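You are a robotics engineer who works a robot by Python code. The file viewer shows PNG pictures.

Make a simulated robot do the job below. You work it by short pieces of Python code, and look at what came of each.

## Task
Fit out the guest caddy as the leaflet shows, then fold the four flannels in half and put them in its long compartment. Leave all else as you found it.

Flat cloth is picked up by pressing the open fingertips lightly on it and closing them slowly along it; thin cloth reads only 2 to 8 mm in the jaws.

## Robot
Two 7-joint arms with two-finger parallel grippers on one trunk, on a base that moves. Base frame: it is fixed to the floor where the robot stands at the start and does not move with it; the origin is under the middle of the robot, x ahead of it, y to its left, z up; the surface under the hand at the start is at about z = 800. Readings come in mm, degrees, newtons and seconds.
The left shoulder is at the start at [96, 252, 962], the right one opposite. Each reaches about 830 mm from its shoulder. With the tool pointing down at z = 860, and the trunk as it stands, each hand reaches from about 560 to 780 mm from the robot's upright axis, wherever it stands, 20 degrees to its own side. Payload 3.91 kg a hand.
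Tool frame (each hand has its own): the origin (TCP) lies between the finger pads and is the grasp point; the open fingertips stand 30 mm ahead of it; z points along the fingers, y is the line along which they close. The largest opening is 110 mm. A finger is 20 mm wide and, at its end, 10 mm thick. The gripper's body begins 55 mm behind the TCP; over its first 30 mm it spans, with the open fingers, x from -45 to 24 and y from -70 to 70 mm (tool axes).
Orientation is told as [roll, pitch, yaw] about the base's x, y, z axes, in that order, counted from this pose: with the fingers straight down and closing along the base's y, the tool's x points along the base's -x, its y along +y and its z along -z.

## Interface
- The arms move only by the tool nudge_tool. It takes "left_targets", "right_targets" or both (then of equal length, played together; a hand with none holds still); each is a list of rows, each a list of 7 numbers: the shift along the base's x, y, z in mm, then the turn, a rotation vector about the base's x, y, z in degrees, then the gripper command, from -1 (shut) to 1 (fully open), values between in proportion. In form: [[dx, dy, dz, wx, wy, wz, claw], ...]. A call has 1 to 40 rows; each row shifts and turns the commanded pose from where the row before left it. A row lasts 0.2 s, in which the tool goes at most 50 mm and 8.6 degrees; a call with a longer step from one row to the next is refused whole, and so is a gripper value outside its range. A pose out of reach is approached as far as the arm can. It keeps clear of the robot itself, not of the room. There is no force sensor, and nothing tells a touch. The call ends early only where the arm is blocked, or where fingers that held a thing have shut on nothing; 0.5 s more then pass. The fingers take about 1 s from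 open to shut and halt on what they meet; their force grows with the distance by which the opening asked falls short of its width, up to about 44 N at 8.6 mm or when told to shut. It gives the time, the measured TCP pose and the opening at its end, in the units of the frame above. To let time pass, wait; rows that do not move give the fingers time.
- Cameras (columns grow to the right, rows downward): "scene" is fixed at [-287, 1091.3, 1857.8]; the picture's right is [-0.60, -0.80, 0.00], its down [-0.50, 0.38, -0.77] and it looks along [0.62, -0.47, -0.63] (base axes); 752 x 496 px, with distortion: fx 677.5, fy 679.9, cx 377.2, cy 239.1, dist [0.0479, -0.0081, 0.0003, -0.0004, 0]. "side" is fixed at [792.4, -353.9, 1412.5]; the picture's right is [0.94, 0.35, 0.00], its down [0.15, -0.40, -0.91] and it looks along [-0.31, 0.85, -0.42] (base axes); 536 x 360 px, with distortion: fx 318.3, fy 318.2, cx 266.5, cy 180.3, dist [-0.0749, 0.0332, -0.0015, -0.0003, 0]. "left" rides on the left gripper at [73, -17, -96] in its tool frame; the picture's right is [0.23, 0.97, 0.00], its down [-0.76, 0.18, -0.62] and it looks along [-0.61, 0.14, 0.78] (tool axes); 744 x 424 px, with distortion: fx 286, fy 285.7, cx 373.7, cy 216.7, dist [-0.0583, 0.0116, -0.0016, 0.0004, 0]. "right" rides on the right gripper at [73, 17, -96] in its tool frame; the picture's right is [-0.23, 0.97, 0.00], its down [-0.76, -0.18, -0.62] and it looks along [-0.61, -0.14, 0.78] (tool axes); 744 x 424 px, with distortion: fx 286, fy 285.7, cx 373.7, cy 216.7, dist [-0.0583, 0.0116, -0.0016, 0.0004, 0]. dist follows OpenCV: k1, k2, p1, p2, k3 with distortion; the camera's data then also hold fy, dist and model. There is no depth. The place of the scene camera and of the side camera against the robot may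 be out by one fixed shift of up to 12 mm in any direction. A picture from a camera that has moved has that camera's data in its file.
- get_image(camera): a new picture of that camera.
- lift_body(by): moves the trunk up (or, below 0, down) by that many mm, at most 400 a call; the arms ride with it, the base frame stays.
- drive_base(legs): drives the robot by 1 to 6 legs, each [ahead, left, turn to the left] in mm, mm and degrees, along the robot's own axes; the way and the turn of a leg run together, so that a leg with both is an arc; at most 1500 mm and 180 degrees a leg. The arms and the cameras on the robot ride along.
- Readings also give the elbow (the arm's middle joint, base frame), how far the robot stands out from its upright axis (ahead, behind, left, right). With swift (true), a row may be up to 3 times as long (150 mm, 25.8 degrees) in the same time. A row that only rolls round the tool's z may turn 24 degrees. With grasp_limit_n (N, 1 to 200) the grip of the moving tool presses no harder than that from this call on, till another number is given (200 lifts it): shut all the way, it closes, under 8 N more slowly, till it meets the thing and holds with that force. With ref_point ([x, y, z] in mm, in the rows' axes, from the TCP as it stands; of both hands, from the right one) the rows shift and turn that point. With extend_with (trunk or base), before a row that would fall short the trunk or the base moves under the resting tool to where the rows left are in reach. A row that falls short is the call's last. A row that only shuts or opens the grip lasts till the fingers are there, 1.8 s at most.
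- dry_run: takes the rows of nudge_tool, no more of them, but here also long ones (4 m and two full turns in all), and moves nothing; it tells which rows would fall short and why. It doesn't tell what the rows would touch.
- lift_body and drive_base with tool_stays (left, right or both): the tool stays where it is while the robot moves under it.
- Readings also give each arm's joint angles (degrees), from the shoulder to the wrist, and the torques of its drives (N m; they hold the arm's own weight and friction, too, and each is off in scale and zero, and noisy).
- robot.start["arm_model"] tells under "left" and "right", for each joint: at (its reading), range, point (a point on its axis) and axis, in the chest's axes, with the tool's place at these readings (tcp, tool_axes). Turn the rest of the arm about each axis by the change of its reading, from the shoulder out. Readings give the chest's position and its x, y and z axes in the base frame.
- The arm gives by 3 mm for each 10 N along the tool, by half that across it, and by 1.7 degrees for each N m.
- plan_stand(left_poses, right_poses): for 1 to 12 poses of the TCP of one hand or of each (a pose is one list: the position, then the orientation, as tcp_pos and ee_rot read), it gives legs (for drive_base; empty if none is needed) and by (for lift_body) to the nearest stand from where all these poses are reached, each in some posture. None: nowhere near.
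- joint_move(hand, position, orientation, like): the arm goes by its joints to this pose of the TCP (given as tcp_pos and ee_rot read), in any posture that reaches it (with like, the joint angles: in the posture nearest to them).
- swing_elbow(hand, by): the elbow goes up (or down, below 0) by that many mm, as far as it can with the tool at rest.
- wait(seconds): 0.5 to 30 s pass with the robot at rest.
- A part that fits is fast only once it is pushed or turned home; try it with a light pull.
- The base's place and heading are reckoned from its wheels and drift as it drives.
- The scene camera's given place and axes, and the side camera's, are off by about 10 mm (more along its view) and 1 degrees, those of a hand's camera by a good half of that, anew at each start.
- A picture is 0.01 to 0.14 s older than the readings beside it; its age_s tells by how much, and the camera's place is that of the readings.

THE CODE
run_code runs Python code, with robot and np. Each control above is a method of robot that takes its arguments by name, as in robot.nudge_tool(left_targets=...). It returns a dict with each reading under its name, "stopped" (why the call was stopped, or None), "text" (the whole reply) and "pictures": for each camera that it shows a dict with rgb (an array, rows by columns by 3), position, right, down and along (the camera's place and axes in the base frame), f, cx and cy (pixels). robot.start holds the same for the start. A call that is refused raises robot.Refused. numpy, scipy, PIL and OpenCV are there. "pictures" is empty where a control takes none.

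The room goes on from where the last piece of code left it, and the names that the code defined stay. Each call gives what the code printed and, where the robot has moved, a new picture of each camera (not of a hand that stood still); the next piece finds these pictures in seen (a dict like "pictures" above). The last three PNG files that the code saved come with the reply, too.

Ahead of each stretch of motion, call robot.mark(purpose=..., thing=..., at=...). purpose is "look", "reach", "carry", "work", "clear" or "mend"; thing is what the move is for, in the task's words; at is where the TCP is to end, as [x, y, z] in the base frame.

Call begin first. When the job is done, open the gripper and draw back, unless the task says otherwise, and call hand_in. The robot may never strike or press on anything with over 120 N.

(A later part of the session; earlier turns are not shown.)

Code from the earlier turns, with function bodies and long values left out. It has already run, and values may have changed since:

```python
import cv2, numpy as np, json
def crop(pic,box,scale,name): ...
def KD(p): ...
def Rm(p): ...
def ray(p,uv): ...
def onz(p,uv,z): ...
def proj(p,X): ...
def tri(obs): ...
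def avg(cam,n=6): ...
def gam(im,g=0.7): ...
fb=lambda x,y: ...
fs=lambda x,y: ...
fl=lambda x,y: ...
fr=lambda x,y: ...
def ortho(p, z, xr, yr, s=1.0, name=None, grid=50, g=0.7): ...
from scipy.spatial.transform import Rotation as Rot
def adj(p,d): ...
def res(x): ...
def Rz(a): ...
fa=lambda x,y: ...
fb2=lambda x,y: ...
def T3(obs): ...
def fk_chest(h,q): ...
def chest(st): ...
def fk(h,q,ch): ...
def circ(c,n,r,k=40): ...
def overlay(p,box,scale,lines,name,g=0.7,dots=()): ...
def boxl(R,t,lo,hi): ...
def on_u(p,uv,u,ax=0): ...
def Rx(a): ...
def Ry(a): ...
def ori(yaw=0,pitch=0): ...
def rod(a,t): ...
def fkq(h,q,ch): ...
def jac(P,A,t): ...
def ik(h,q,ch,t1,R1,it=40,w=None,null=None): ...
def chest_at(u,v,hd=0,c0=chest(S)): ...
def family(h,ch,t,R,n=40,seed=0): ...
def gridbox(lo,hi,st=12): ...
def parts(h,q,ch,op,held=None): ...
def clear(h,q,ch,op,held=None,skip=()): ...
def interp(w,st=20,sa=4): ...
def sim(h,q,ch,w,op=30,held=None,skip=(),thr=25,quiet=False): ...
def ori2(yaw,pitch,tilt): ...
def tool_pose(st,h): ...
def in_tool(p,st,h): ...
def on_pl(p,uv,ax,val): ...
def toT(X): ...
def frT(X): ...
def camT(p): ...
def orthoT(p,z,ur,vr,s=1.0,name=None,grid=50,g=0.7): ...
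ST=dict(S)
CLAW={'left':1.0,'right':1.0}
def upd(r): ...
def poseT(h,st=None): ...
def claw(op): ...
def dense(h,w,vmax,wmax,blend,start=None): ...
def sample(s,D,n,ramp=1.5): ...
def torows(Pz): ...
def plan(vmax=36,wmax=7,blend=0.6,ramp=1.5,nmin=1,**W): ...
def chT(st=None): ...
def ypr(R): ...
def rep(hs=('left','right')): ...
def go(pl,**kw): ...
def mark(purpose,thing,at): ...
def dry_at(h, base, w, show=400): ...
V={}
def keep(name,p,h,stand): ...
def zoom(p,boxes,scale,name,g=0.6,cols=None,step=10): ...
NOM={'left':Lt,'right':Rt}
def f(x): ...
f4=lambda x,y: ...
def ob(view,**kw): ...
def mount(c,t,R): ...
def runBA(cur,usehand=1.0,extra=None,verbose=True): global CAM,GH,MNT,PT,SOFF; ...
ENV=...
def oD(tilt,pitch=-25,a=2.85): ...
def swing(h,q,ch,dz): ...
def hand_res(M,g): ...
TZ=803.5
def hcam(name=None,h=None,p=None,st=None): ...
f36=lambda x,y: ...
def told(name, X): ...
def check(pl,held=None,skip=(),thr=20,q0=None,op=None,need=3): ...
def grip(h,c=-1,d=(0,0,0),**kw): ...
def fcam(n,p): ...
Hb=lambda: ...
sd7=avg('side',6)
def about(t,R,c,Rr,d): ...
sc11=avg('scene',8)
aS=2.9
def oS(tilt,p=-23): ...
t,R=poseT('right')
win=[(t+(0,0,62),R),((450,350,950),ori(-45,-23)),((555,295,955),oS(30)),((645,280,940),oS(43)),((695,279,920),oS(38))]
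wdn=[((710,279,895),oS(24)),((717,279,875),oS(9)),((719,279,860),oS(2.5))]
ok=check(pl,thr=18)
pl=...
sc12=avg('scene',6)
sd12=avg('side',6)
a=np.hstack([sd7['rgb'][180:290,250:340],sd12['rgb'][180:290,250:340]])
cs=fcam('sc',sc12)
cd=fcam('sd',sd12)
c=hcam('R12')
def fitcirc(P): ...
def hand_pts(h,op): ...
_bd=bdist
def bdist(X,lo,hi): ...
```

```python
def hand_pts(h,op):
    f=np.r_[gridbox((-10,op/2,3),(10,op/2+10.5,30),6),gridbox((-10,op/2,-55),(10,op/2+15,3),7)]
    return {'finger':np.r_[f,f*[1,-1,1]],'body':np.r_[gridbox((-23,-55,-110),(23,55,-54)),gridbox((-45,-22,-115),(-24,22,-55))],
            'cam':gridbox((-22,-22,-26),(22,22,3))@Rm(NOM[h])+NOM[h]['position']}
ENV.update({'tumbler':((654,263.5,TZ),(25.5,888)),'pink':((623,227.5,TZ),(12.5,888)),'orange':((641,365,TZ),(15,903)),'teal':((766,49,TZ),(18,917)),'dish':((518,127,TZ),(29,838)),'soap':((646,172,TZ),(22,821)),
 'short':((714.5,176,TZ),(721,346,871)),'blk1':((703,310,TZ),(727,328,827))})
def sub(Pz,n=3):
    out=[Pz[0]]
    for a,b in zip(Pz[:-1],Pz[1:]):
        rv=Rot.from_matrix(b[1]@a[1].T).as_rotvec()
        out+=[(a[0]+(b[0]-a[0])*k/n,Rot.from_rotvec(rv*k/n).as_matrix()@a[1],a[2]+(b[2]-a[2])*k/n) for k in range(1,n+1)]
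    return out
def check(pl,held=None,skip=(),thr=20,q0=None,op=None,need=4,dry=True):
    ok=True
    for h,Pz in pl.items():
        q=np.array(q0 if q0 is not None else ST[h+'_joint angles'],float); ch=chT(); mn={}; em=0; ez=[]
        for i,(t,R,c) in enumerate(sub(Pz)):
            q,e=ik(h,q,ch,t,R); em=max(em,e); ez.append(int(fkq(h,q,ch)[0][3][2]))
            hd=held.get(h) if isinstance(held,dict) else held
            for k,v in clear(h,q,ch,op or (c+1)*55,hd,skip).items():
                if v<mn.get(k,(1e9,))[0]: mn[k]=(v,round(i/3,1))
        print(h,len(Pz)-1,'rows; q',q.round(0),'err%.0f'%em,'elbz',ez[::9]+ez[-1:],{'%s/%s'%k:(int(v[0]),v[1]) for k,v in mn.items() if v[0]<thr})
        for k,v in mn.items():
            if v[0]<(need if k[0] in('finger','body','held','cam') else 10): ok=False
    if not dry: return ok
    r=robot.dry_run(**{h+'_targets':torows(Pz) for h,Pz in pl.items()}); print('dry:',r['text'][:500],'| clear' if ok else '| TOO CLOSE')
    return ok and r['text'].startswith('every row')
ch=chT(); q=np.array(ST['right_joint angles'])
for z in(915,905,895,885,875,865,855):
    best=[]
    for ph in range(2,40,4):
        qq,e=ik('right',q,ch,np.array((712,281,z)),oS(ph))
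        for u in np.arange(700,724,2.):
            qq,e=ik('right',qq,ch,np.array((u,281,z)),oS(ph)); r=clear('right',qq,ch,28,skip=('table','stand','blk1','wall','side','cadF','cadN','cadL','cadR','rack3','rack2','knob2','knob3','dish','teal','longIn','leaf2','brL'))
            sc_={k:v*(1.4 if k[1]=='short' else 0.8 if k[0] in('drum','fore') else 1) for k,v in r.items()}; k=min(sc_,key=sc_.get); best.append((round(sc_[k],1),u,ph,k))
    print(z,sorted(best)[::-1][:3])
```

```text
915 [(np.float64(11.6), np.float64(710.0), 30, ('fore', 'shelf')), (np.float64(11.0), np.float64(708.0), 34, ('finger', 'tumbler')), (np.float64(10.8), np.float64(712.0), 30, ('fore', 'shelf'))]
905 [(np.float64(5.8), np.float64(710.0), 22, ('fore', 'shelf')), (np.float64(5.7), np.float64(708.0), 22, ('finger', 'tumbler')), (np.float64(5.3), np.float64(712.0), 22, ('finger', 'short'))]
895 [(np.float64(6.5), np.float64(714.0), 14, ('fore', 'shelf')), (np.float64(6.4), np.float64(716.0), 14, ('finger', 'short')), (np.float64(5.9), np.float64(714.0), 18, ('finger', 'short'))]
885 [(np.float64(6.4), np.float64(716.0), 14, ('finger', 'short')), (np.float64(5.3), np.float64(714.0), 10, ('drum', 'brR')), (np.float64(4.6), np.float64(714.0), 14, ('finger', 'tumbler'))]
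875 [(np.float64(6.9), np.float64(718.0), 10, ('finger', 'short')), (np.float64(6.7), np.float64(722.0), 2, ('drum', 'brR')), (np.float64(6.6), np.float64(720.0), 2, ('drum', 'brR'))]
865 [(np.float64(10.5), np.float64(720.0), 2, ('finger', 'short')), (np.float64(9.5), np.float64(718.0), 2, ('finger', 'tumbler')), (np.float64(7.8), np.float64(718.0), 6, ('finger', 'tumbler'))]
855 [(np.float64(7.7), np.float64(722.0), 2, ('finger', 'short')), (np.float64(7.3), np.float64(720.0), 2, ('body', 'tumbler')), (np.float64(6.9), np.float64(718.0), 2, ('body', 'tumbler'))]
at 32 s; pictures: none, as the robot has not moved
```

```python
SK=('table','stand','wall','side','cadF','cadN','cadL','cadR','rack3','rack2','knob2','knob3','dish','teal','longIn','leaf2','brL','soap','leaf1','pink')
for v in(305,325):
  for z in(915,905,895,885,875,865):
    best=[]
    for ph in range(2,40,4):
        qq,e=ik('right',q,ch,np.array((712,v,z)),oS(ph))
        for u in np.arange(700,722,2.):
            qq,e=ik('right',qq,ch,np.array((u,v,z)),oS(ph)); r=clear('right',qq,ch,30,skip=SK)
            sc_={k:v_*(1.4 if k[1] in('short','blk1') else 0.8 if k[0] in('drum','fore') else 1) for k,v_ in r.items()}; k=min(sc_,key=sc_.get); best.append((round(float(sc_[k]),1),float(u),ph,k))
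    print(v,z,sorted(best)[::-1][:2])
```

```text
305 915 [(16.0, 702.0, 34, ('finger', 'tumbler')), (15.6, 702.0, 38, ('finger', 'short'))]
305 905 [(11.0, 704.0, 30, ('finger', 'short')), (10.7, 700.0, 26, ('finger', 'tumbler'))]
305 895 [(9.9, 708.0, 22, ('finger', 'tumbler')), (9.4, 710.0, 22, ('finger', 'short'))]
305 885 [(11.6, 714.0, 10, ('fore', 'shelf')), (11.1, 716.0, 10, ('finger', 'short'))]
305 875 [(11.3, 716.0, 6, ('drum', 'brR')), (11.0, 714.0, 6, ('finger', 'short'))]
305 865 [(10.3, 714.0, 2, ('finger', 'tumbler')), (9.6, 716.0, 2, ('finger', 'blk1'))]
325 915 [(17.7, 700.0, 34, ('fore', 'shelf')), (17.0, 700.0, 38, ('finger', 'short'))]
325 905 [(16.0, 700.0, 30, ('fore', 'shelf')), (13.8, 702.0, 30, ('finger', 'short'))]
325 895 [(13.8, 702.0, 30, ('finger', 'short')), (13.7, 704.0, 26, ('finger', 'short'))]
325 885 [(12.6, 712.0, 14, ('finger', 'short')), (11.4, 714.0, 10, ('fore', 'shelf'))]
325 875 [(14.7, 718.0, 2, ('finger', 'short')), (13.7, 716.0, 6, ('finger', 'short'))]
325 865 [(9.4, 714.0, 2, ('finger', 'blk1')), (8.5, 716.0, 2, ('finger', 'blk1'))]
at 32 s; pictures: none, as the robot has not moved
```

```python
aS=2.6
pl=plan(right=[((701,304,916),oS(34),30),((708,306,896),oS(22)),((714,306,884),oS(11)),((716.3,306,865),oS(2),27)],vmax=14,wmax=5,blend=0.4)
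if check(pl,thr=15):
    mark('reach','short divider',(716.3,306,865)); r=go(pl); keep('R13',avg('right',4),'right',1)
    lines=boxl(Rz(2.6),(714.7,345,811),(-3,-170,0),(3,0,60))
    overlay(hcam('R13'),(210,0,530,300),4,lines,'a.png',0.45)
```

```text
right 10 rows; q [134.  35. -88.  65. -70.  82. -52.] err0 elbz [1006, 1010, 1007, 999, 998] {'finger/tumbler': (8, 1.3), 'finger/short': (8, 9.0), 'finger/blk1': (6, 10.0), 'fore/shelf': (13, 5.7)}
dry: every row is in reach | clear
right miss [-0.8  0.1  0.2] 0.5
right [715.5 306.1 865.2] [  1.7  23.2 -86.9] w 26.4 q [134.0, 35.0, -87.0, 65.0, -71.0, 82.0, -52.0] elb [464.  56. 995.] tq [19.3, -1.54, 5.06, -0.1, 0.41, -0.26, 0.01]
t 34.3 chest [ 90.9 414.2 975.6] stopped: None
at 34 s; pictures: scene, right, side, a.png
```

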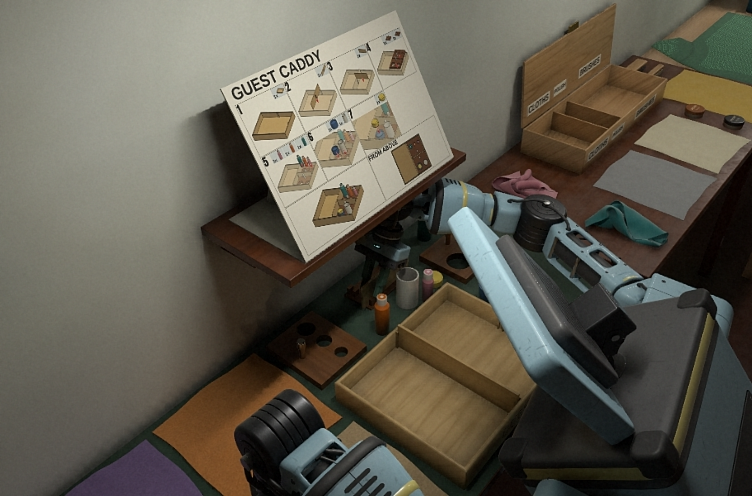

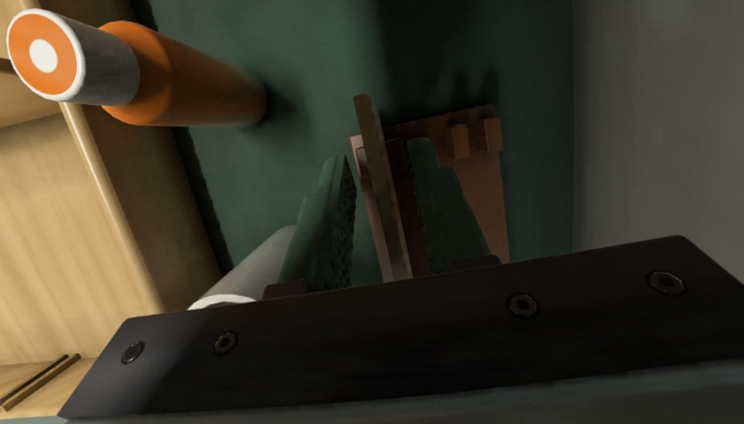

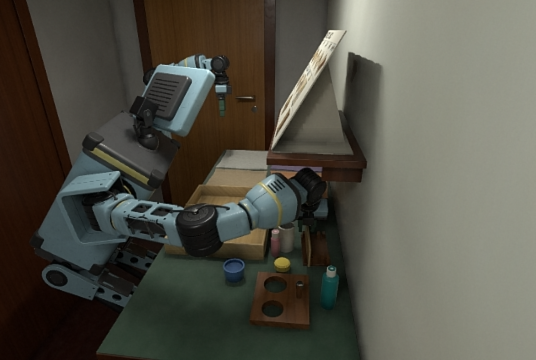

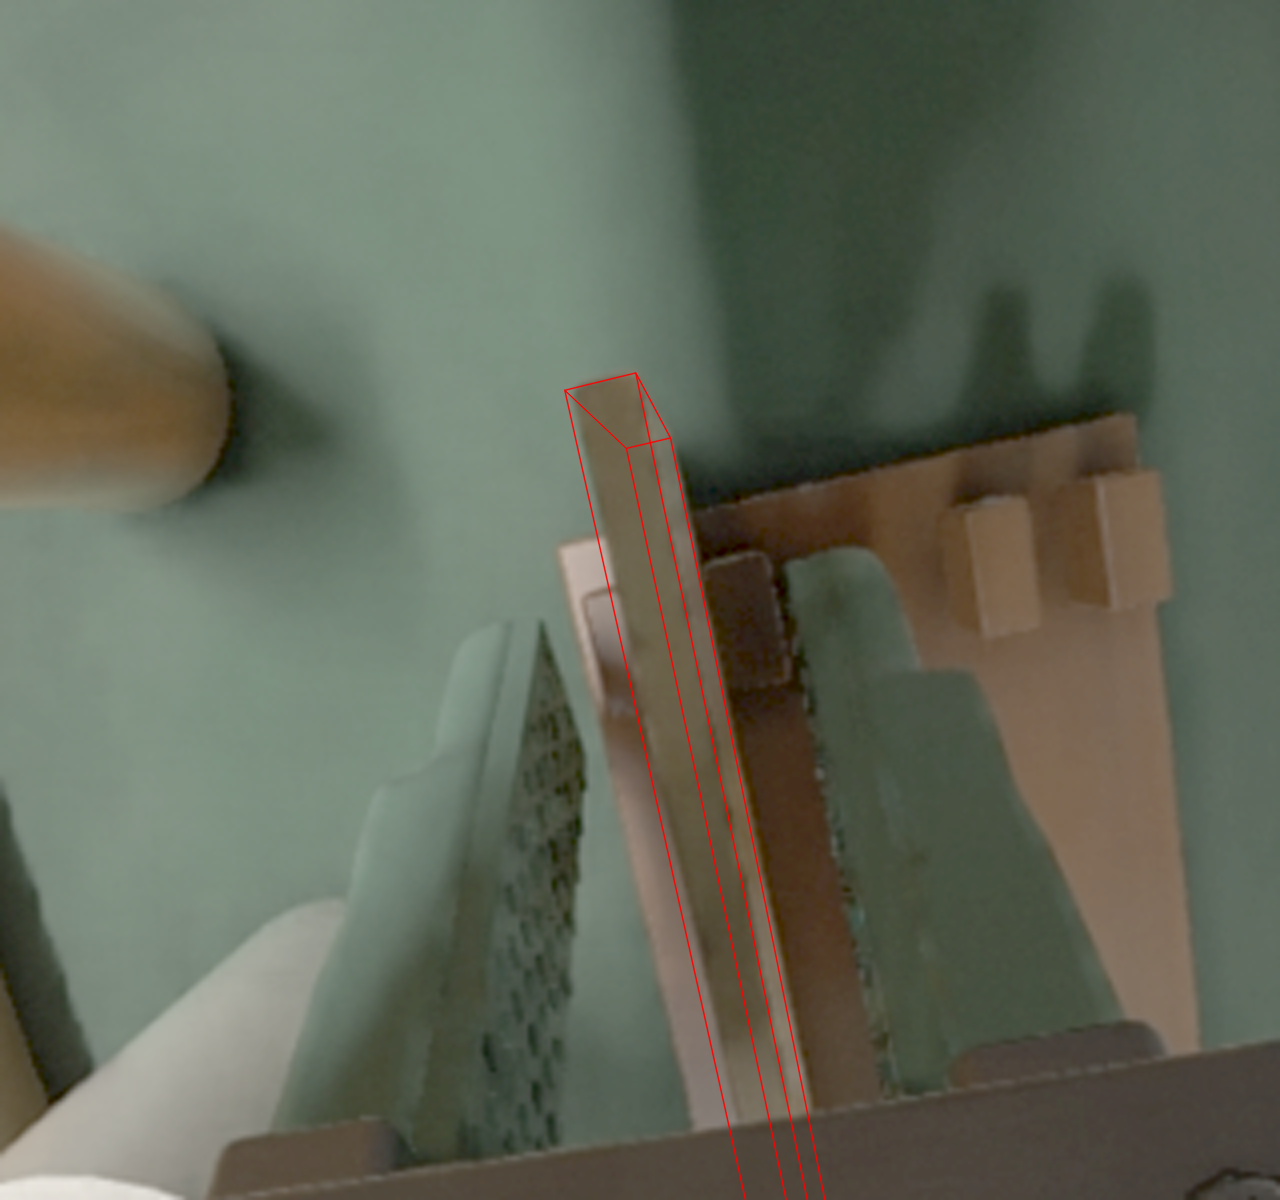

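```python
r=grip('right'); keep('R14',avg('right',4),'right',1)
tg,Rg=poseT('right')
Hs=(gridbox((-3,-170,0),(3,0,60),10)@Rz(2.6).T+(714.7,345,811)-tg)@Rg
print(Rg.T@(np.array((714.7,345,811))-tg))
ENV.pop('short')
wout=[((715.8,306,885),oS(2)),((717,306,906),oS(21)),((709,303,936),oS(43)),((678,300,958),oS(56)),((610,300,968),oS(54)),((520,315,978),oS(25)),((455,333,955),oD(4,-23,0.4)),((441.7,337,936),oD(0,-23,0.4))]
pl=plan(right=wout,vmax=24,wmax=6,blend=0.45); ok=check(pl,held=Hs,op=6,skip=[('held','stand'),('held','blk1')],thr=22)
for t_,R_,c_ in pl['right'][:5]: print((Hs@R_.T+t_).min(0).round(1),ypr(R_))
```

```text
right [715.4 306.2 865.3] [  1.8  23.2 -86.8] w 4.9 q [134.0, 35.0, -87.0, 65.0, -71.0, 82.0, -52.0] elb [464.  56. 995.] tq [18.96, -1.43, 4.79, 0.06, 0.41, -0.34, 0.03]
t 35.1 chest [ 90.9 414.1 975.6] stopped: None
[14.21801985 -0.5871495  65.18483588]
right 24 rows; q [147.  52. -82. 127. -66.  78.  -2.] err0 elbz [995, 1007, 1010, 1009, 1009, 1024, 1043, 1049, 1040, 1040] {'finger/blk1': (6, 0.0), 'body/tumbler': (16, 0.0), 'held/table': (7, 0.0), 'held/longIn': (10, 24.0), 'drum/shelf': (16, 7.7), 'drum/brR': (8, 1.7), 'fore/shelf': (5, 5.0), 'fore/leaf1': (21, 4.7)}
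dry: every row is in reach | TOO CLOSE
[711.7 175.  811. ] [  1.8  23.2 -86.8]
[711.8 174.9 818.2] [  2.1  23.1 -86.6]
[711.9 174.8 832.4] [  5.1  22.9 -85.4]
[711.7 174.8 840. ] [ 11.1  22.6 -83.1]
[711.6 174.8 847.4] [ 17.5  22.  -80.7]
at 35 s; pictures: scene, right, side
```

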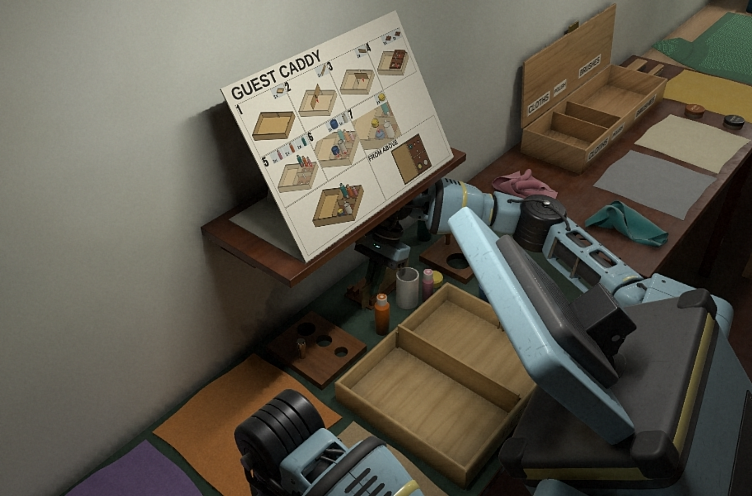

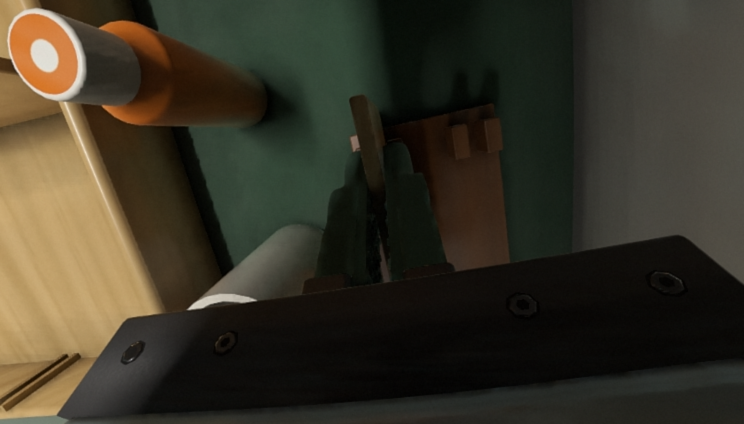

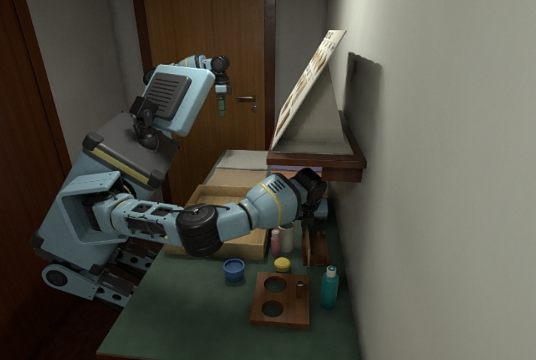

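```python
wout=[((715.6,307,883),oS(3)),((722,310,895),oS(24)),((723,310,920),oS(44)),((700,306,948),oS(60)),((610,302,966),oS(57)),((520,315,976),oS(25)),((455,333,955),oD(4,-23,0.4)),((441.7,337,936),oD(0,-23,0.4))]
pl=plan(right=wout,vmax=24,wmax=6,blend=0.4); ok=check(pl,held=Hs,op=6,skip=[('held','stand'),('held','blk1')],thr=22)
for t_,R_,c_ in sub(pl['right'][:5],2): print((Hs@R_.T+t_).min(0).round(1),(t_+R_@np.array((14.2,-0.6,65.2))).round(1),ypr(R_))
if ok:
    mark('carry','short divider',(441.7,337,866)); r=go(pl); keep('R15',avg('right',5),'right',1)
```

```text
right 26 rows; q [146.  52. -81. 127. -66.  78.  -2.] err0 elbz [995, 1004, 1004, 1003, 999, 1009, 1030, 1045, 1046, 1039] {'finger/blk1': (6, 0.0), 'body/tumbler': (16, 0.0), 'held/table': (7, 0.0), 'held/longIn': (10, 26.0), 'drum/brR': (11, 1.3), 'fore/shelf': (14, 3.0)}
dry: every row is in reach | clear
[711.7 175.  811. ] [714.7 345.  811. ] [  1.8  23.2 -86.8]
[711.7 175.2 814.5] [715.1 345.1 814.5] [  2.2  23.2 -86.6]
[711.7 175.3 818.1] [715.5 345.3 818.1] [  2.6  23.1 -86.4]
[712.  175.8 823.9] [717.7 345.7 824. ] [  4.5  23.  -85.7]
[712.3 176.2 829.8] [719.8 346.2 830. ] [  6.5  22.9 -84.9]
[712.9 176.6 831.8] [723.4 346.7 832.2] [  9.6  22.7 -83.7]
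[713.6 177.  834. ] [727.  347.2 834.5] [ 12.7  22.5 -82.5]
[714.2 177.4 836.2] [730.6 347.8 836.8] [ 15.9  22.2 -81.3]
[714.8 177.8 838.4] [734.2 348.3 839.2] [ 19.   21.9 -80.1]
right miss [-0.6 -0.1 -0.9] 0.33
right [441.1 336.9 935.1] [  0.3  23.  -89.7] w 4.9 q [148.0, 53.0, -83.0, 127.0, -65.0, 77.0, -2.0] elb [ 402.  -36. 1044.] tq [11.83, -2.46, 4.29, -3.3, -0.01, -0.47, 0.01]
t 40.7 chest [ 91.  414.1 975.2] stopped: None
at 41 s; pictures: scene, right, side
```

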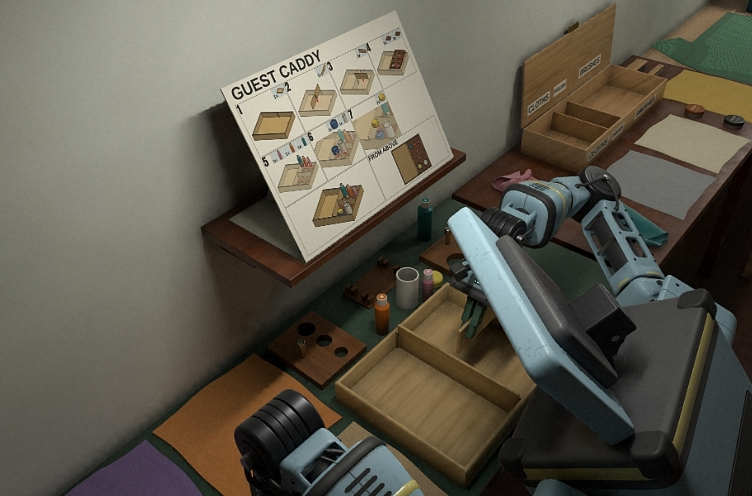

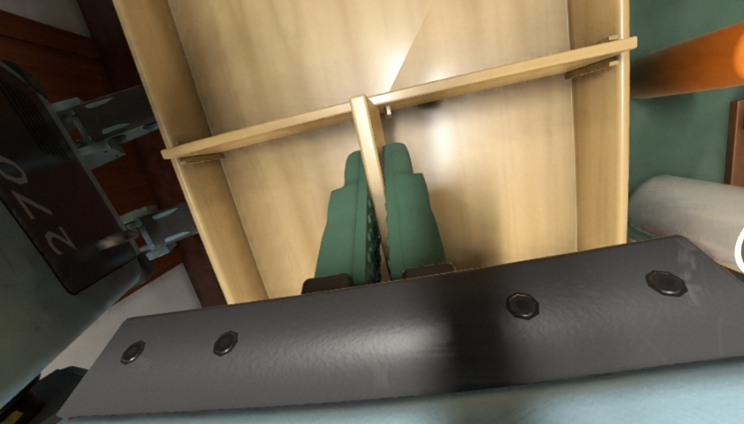

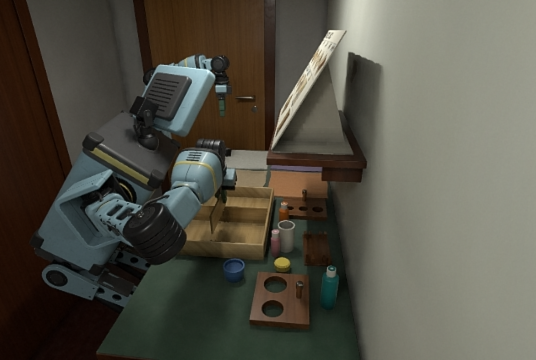

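```python
sd15=avg('side',8); sc15=avg('scene',6)
c=hcam('R15')
zoom(c,[(335,80,415,150),(150,130,230,200),(565,20,645,90)],8,'a.png',1.0)
zoom(sd15,[(195,180,245,260)],14,'b.png',0.6)
```

```text
at 41 s; pictures: a.png, b.png
```

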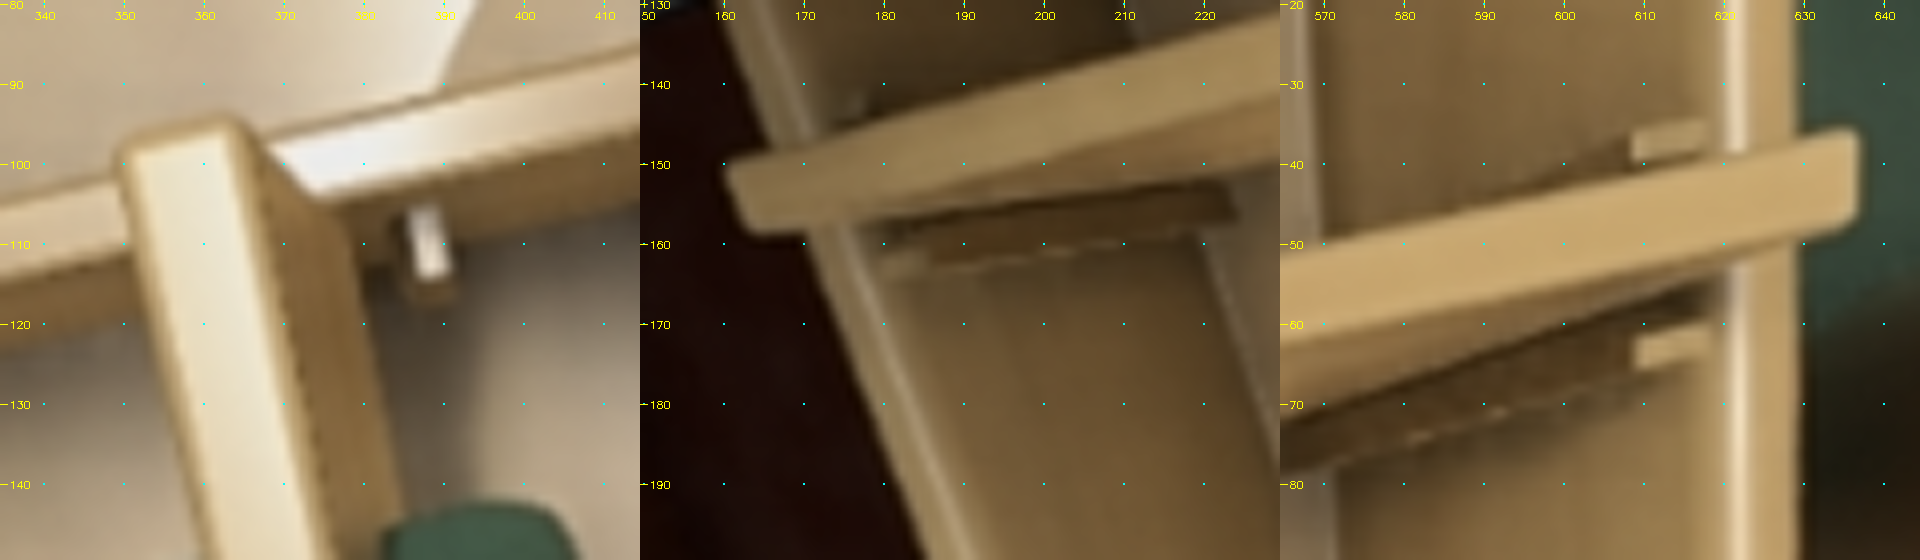

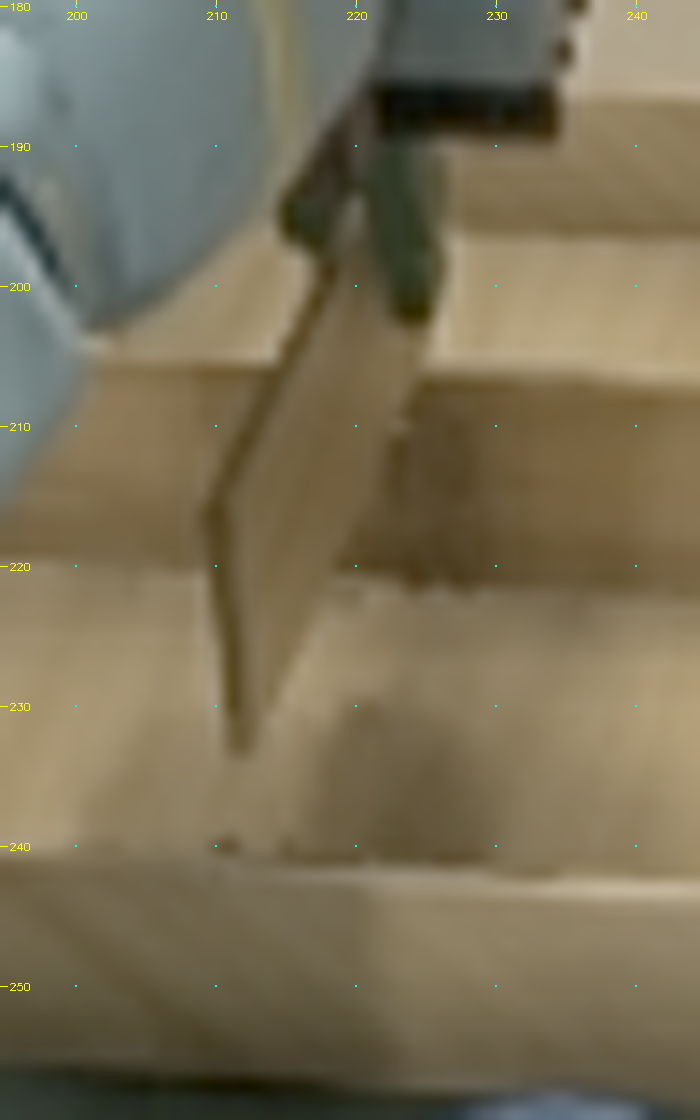

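```python
t,R=poseT('right')
for z in(869,871,873):
    P=onz(c,[(160,149.7),(163,158.6),(636.7,35.4),(636.7,47.3),(375,104.3),(414,95.3)],z); print(z,P.round(1).tolist(),np.linalg.norm(P[0]-P[2]).round(1),np.linalg.norm(P[1]-P[3]).round(1))
for z in(856,858): print('rib',onz(c,[(385.5,105.7),(389.3,105.2),(387,114.3),(390.7,113.8)],z).round(1).tolist(),'caddy ribs',onz(c,[(613,37),(613.3,62.7),(182.5,162.7)],z).round(1).tolist())
print('long bottom',onz(c,[(335,123.3),(414,104.5)],811).round(1).tolist())
print('floor near/far',onz(c,[(219,159),(229,186),(571.3,78),(571.7,89),(568,21)],811).round(1).tolist())
print('held top',(on_pl(MNT['right'],[(348.5,98)],1,-2.8)@R.T+t).round(1),(on_pl(MNT['right'],[(364.7,93.7),(377.8,107),(385,143)],1,2.8)@R.T+t).round(1))
print('predicted bottom corner',(t+R@np.array((14.2,0,65.2))).round(1))
cd=fcam('sd',sd15)
print('side: held far end bottom/top',on_pl(cd,[(211.8,233.6),(209.7,215.5)],1,206).round(1).tolist(),'right ribs',on_pl(cd,[(210.8,240),(215.2,240)],1,209.5).round(1).tolist(),on_pl(cd,[(223,210)],1,375).round(1))
```

```text
869 [[301.3, 384.1, 869.0], [301.1, 378.4, 869.0], [582.8, 385.0, 869.0], [582.9, 379.3, 869.0], [442.3, 379.3, 869.0], [464.6, 379.3, 869.0]] 281.5 281.8
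871 [[303.1, 383.9, 871.0], [302.9, 378.2, 871.0], [581.3, 384.7, 871.0], [581.3, 379.1, 871.0], [442.4, 379.1, 871.0], [464.4, 379.1, 871.0]] 278.2 278.5
873 [[304.9, 383.6, 873.0], [304.6, 378.0, 873.0], [579.8, 384.4, 873.0], [579.8, 378.9, 873.0], [442.5, 378.9, 873.0], [464.3, 378.9, 873.0]] 274.9 275.2
rib [[447.7, 378.5, 856.0], [450.0, 378.3, 856.0], [447.6, 373.4, 856.0], [449.9, 373.3, 856.0]] caddy ribs [[580.0, 388.6, 856.0], [579.9, 375.1, 856.0], [303.3, 373.8, 856.0]]
rib [[447.7, 378.3, 858.0], [450.0, 378.1, 858.0], [447.6, 373.3, 858.0], [449.9, 373.1, 858.0]] caddy ribs [[578.6, 388.3, 858.0], [578.5, 375.0, 858.0], [304.9, 373.7, 858.0]]
long bottom [[405.8, 378.5, 811.0], [467.8, 379.0, 811.0]]
floor near/far [[301.6, 372.6, 811.0], [302.4, 348.9, 811.0], [581.7, 374.1, 811.0], [581.6, 366.5, 811.0], [581.4, 411.6, 811.0]]
held top [[438.1 375.7 940.4]] [[443.7 375.7 941.1]
 [444.  376.7 877.8]
 [444.1 357.4 878.5]]
predicted bottom corner [441.2 375.4 880.6]
side: held far end bottom/top [[441.5, 206.0, 880.5], [440.4, 206.0, 941.1]] right ribs [[435.6, 209.5, 855.1], [448.7, 209.5, 856.1]] [[435.3 375.  858.3]]
at 41 s; pictures: none, as the robot has not moved
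```

```python
t,R=poseT('right'); Rs=oD(0,-23,0.2)
pl=plan(right=[(t+(1.0,0.8,-12),Rs),(t+(1.0,2.4,-20),Rs)],vmax=7,blend=0.3,ramp=1)
r=go(pl); keep('R16',avg('right',5),'right',1); sd16=avg('side',8)
c=hcam('R16'); zoom(c,[(335,80,415,150)],10,'a.png',1.0); zoom(sd16,[(195,190,245,260)],14,'b.png',0.6)
```

```text
right miss [ 1.3  0.1 -0. ] 0.32
right [443.4 339.4 915.1] [ -0.1  22.7 -89.8] w 4.9 q [146.0, 52.0, -84.0, 128.0, -68.0, 76.0, -2.0] elb [ 405.  -35. 1035.] tq [11.83, -2.46, 4.23, -2.45, -0.07, -0.64, -0.01]
t 42.0 chest [ 91.  414.1 975.2] stopped: None
at 42 s; pictures: scene, right, side, a.png, b.png
```

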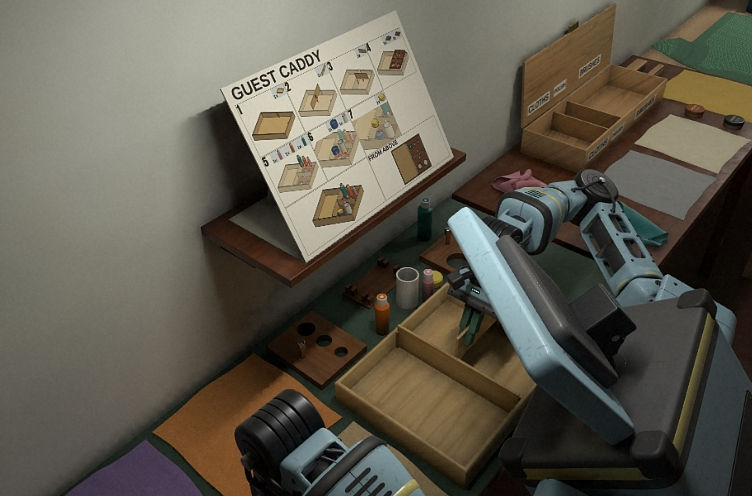

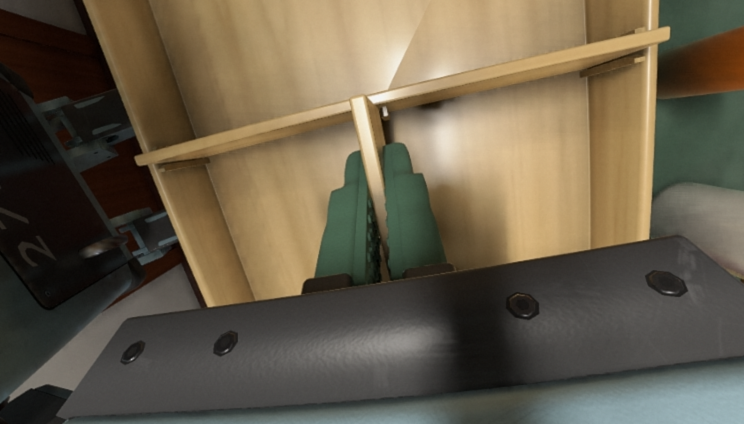

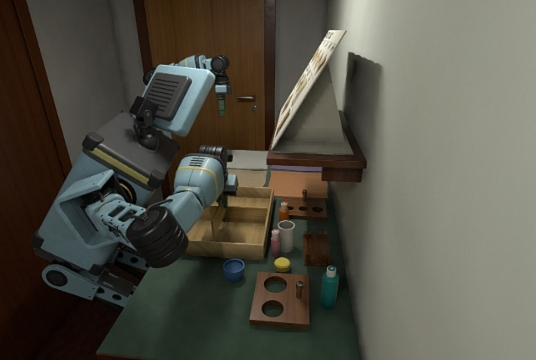

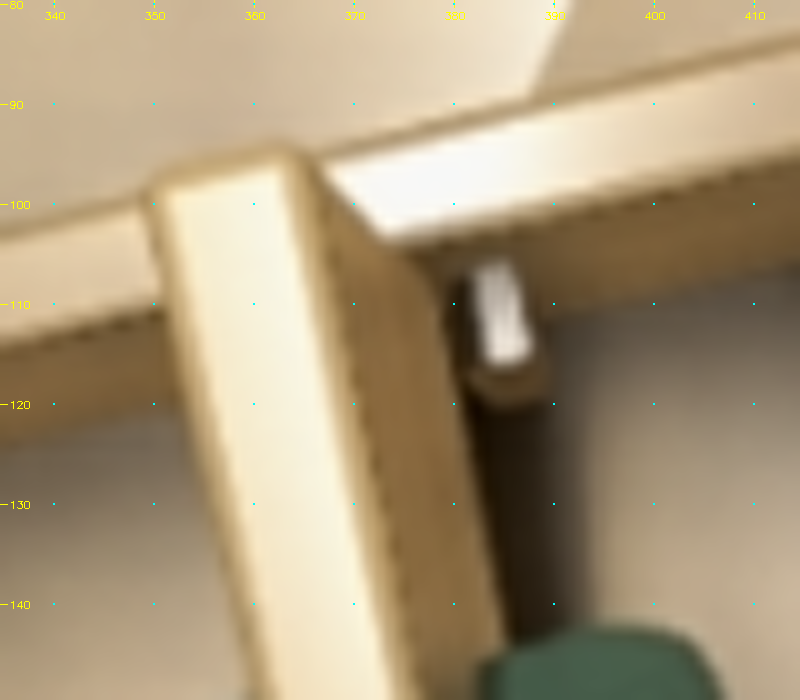

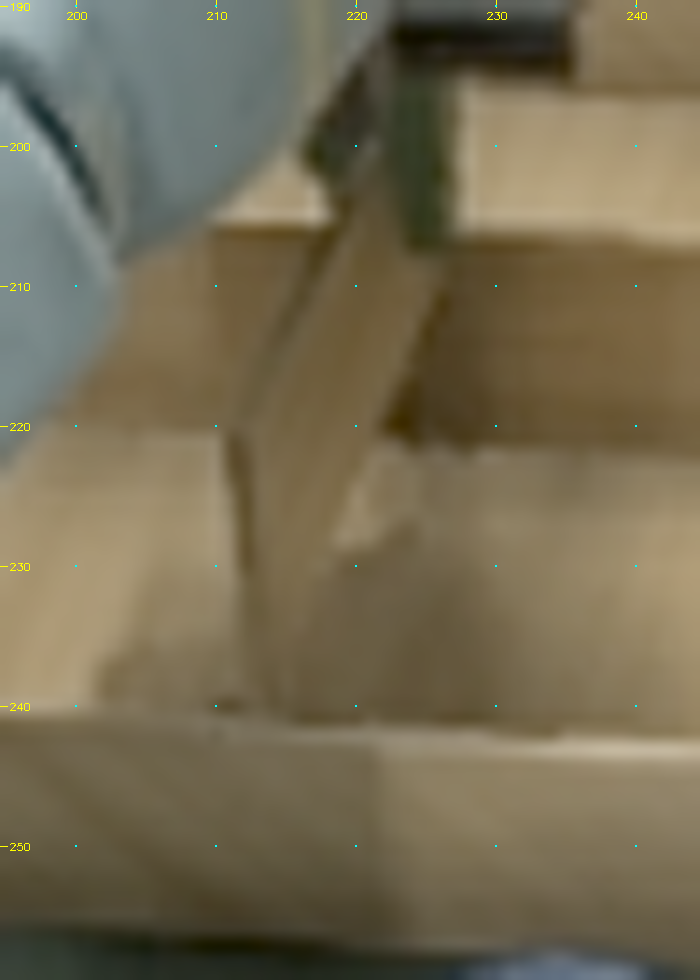

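```python
t,R=poseT('right')
print('long face',onz(c,[(374.5,104),(414,95.3),(335,114.2)],870.5).round(1).tolist(),'rib',onz(c,[(382,106),(385.8,105.5)],856.5).round(1).tolist(),'held',(t+R@np.array((14.2,0,65.2))).round(1))
pl=plan(right=[(t+(-1.0,0.3,-3),R),(t+(-1.2,0.3,-12),R)],vmax=4,blend=0.3,ramp=1)
r=go(pl); keep('R17',avg('right',5),'right',1); sd17=avg('side',8)
c=hcam('R17'); zoom(c,[(335,80,415,150)],10,'a.png',1.0); zoom(sd17,[(195,190,245,260)],14,'b.png',0.6)
```

```text
long face [[445.3, 379.5, 870.5], [464.9, 379.3, 870.5], [424.8, 379.1, 870.5]] rib [[448.2, 379.1, 856.5], [450.2, 378.9, 856.5]] held [443.1 377.6 860.4]
right miss [-0.5  0.1  1.2] 0.14
right [441.6 339.8 904.3] [  0.   22.6 -89.8] w 4.9 q [144.0, 53.0, -85.0, 129.0, -70.0, 75.0, -2.0] elb [ 406.  -36. 1030.] tq [11.7, -3.78, 4.31, -2.09, 0.33, -0.8, 0.03]
t 43.2 chest [ 91.  414.  975.2] stopped: None
at 43 s; pictures: scene, right, side, a.png, b.png
```

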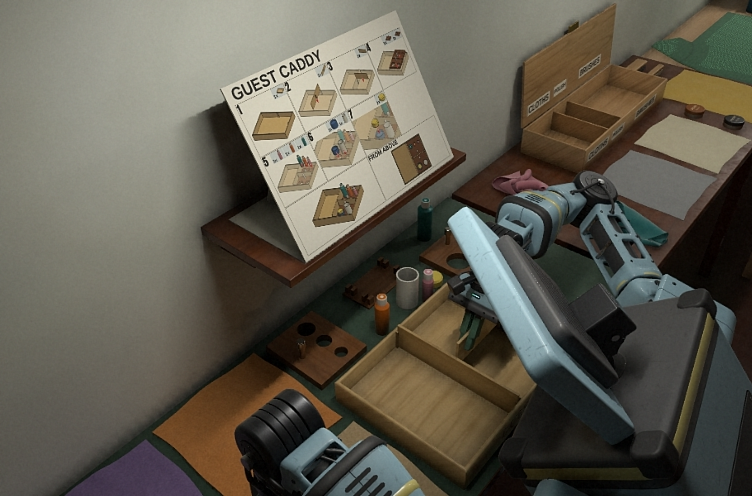

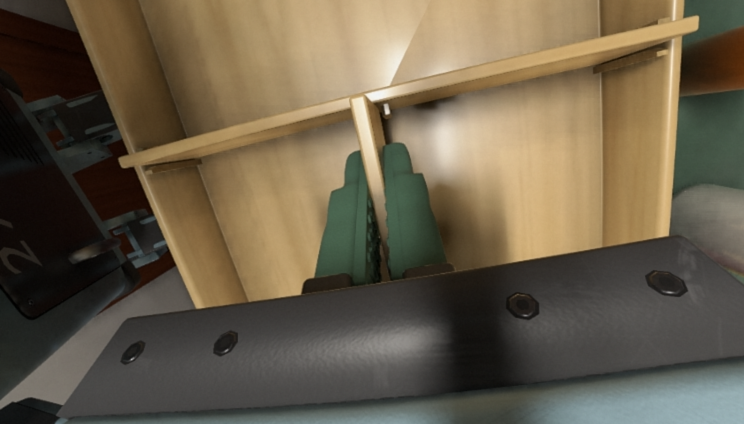

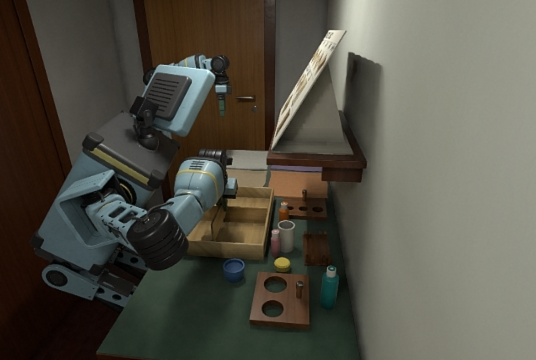

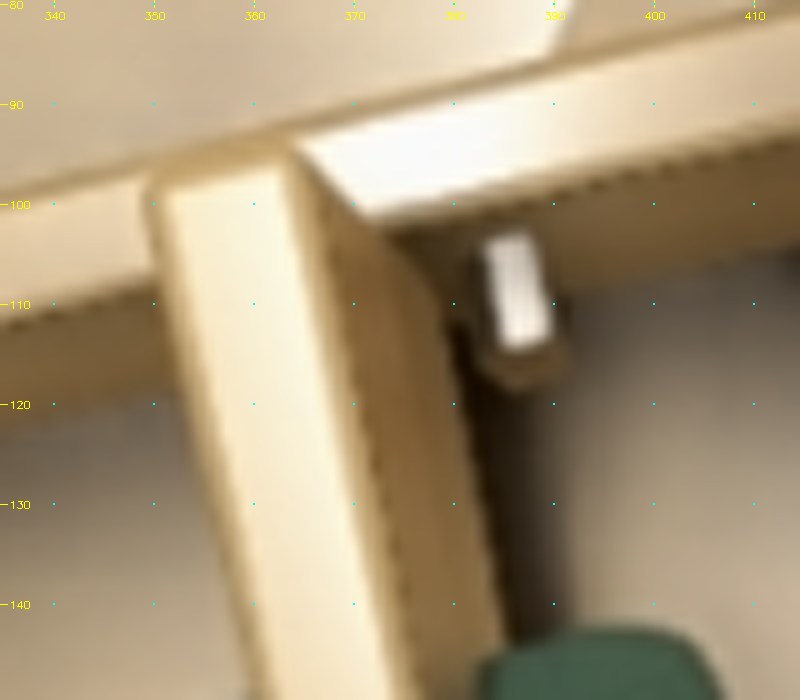

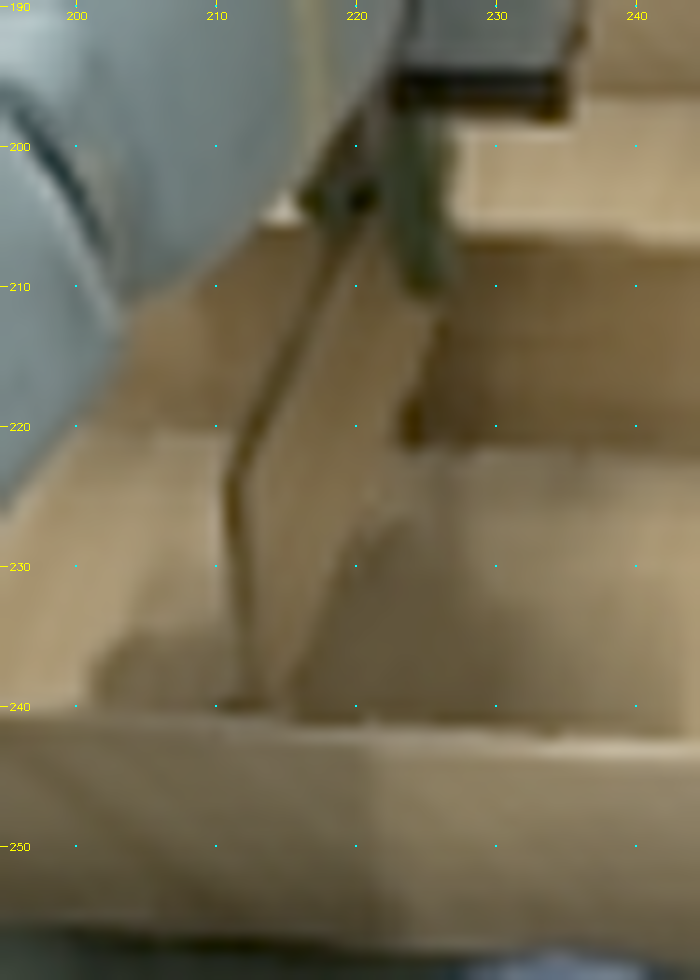

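```python
t,R=poseT('right')
pl=plan(right=[((442.2,339.8,888),R)],vmax=8,ramp=1)
r=go(pl); t,R=poseT('right')
if abs(t[2]-888)<2:
    pl=plan(right=[((442.3,339.8,863),R)],vmax=9,ramp=1.5); r=go(pl)
keep('R18',avg('right',5),'right',1); sd18=avg('side',8)
c=hcam('R18'); zoom(c,[(315,60,435,170)],8,'a.png',1.0); zoom(sd18,[(175,190,275,260)],12,'b.png',0.6)
```

```text
right miss [-0.  -0.3 -0.5] 0.22
right [442.2 339.5 887.5] [ -0.1  22.8 -89.8] w 4.9 q [144.0, 53.0, -88.0, 130.0, -72.0, 72.0, -2.0] elb [ 405.  -38. 1026.] tq [12.13, -2.36, 4.74, -2.31, 0.1, -0.51, -0.03]
t 44.3 chest [ 90.9 413.9 974.3] stopped: None
right miss [-0.4 -0.5  3. ] 0.1
right [441.9 339.3 866. ] [ -0.1  22.9 -89.8] w 4.9 q [141.0, 54.0, -89.0, 132.0, -75.0, 71.0, -2.0] elb [ 407.  -40. 1015.] tq [9.85, -3.9, 3.09, -1.45, -0.32, -0.88, 0.09]
t 45.6 chest [ 90.3 413.6 974.5] stopped: None
at 46 s; pictures: scene, right, side, a.png, b.png
```

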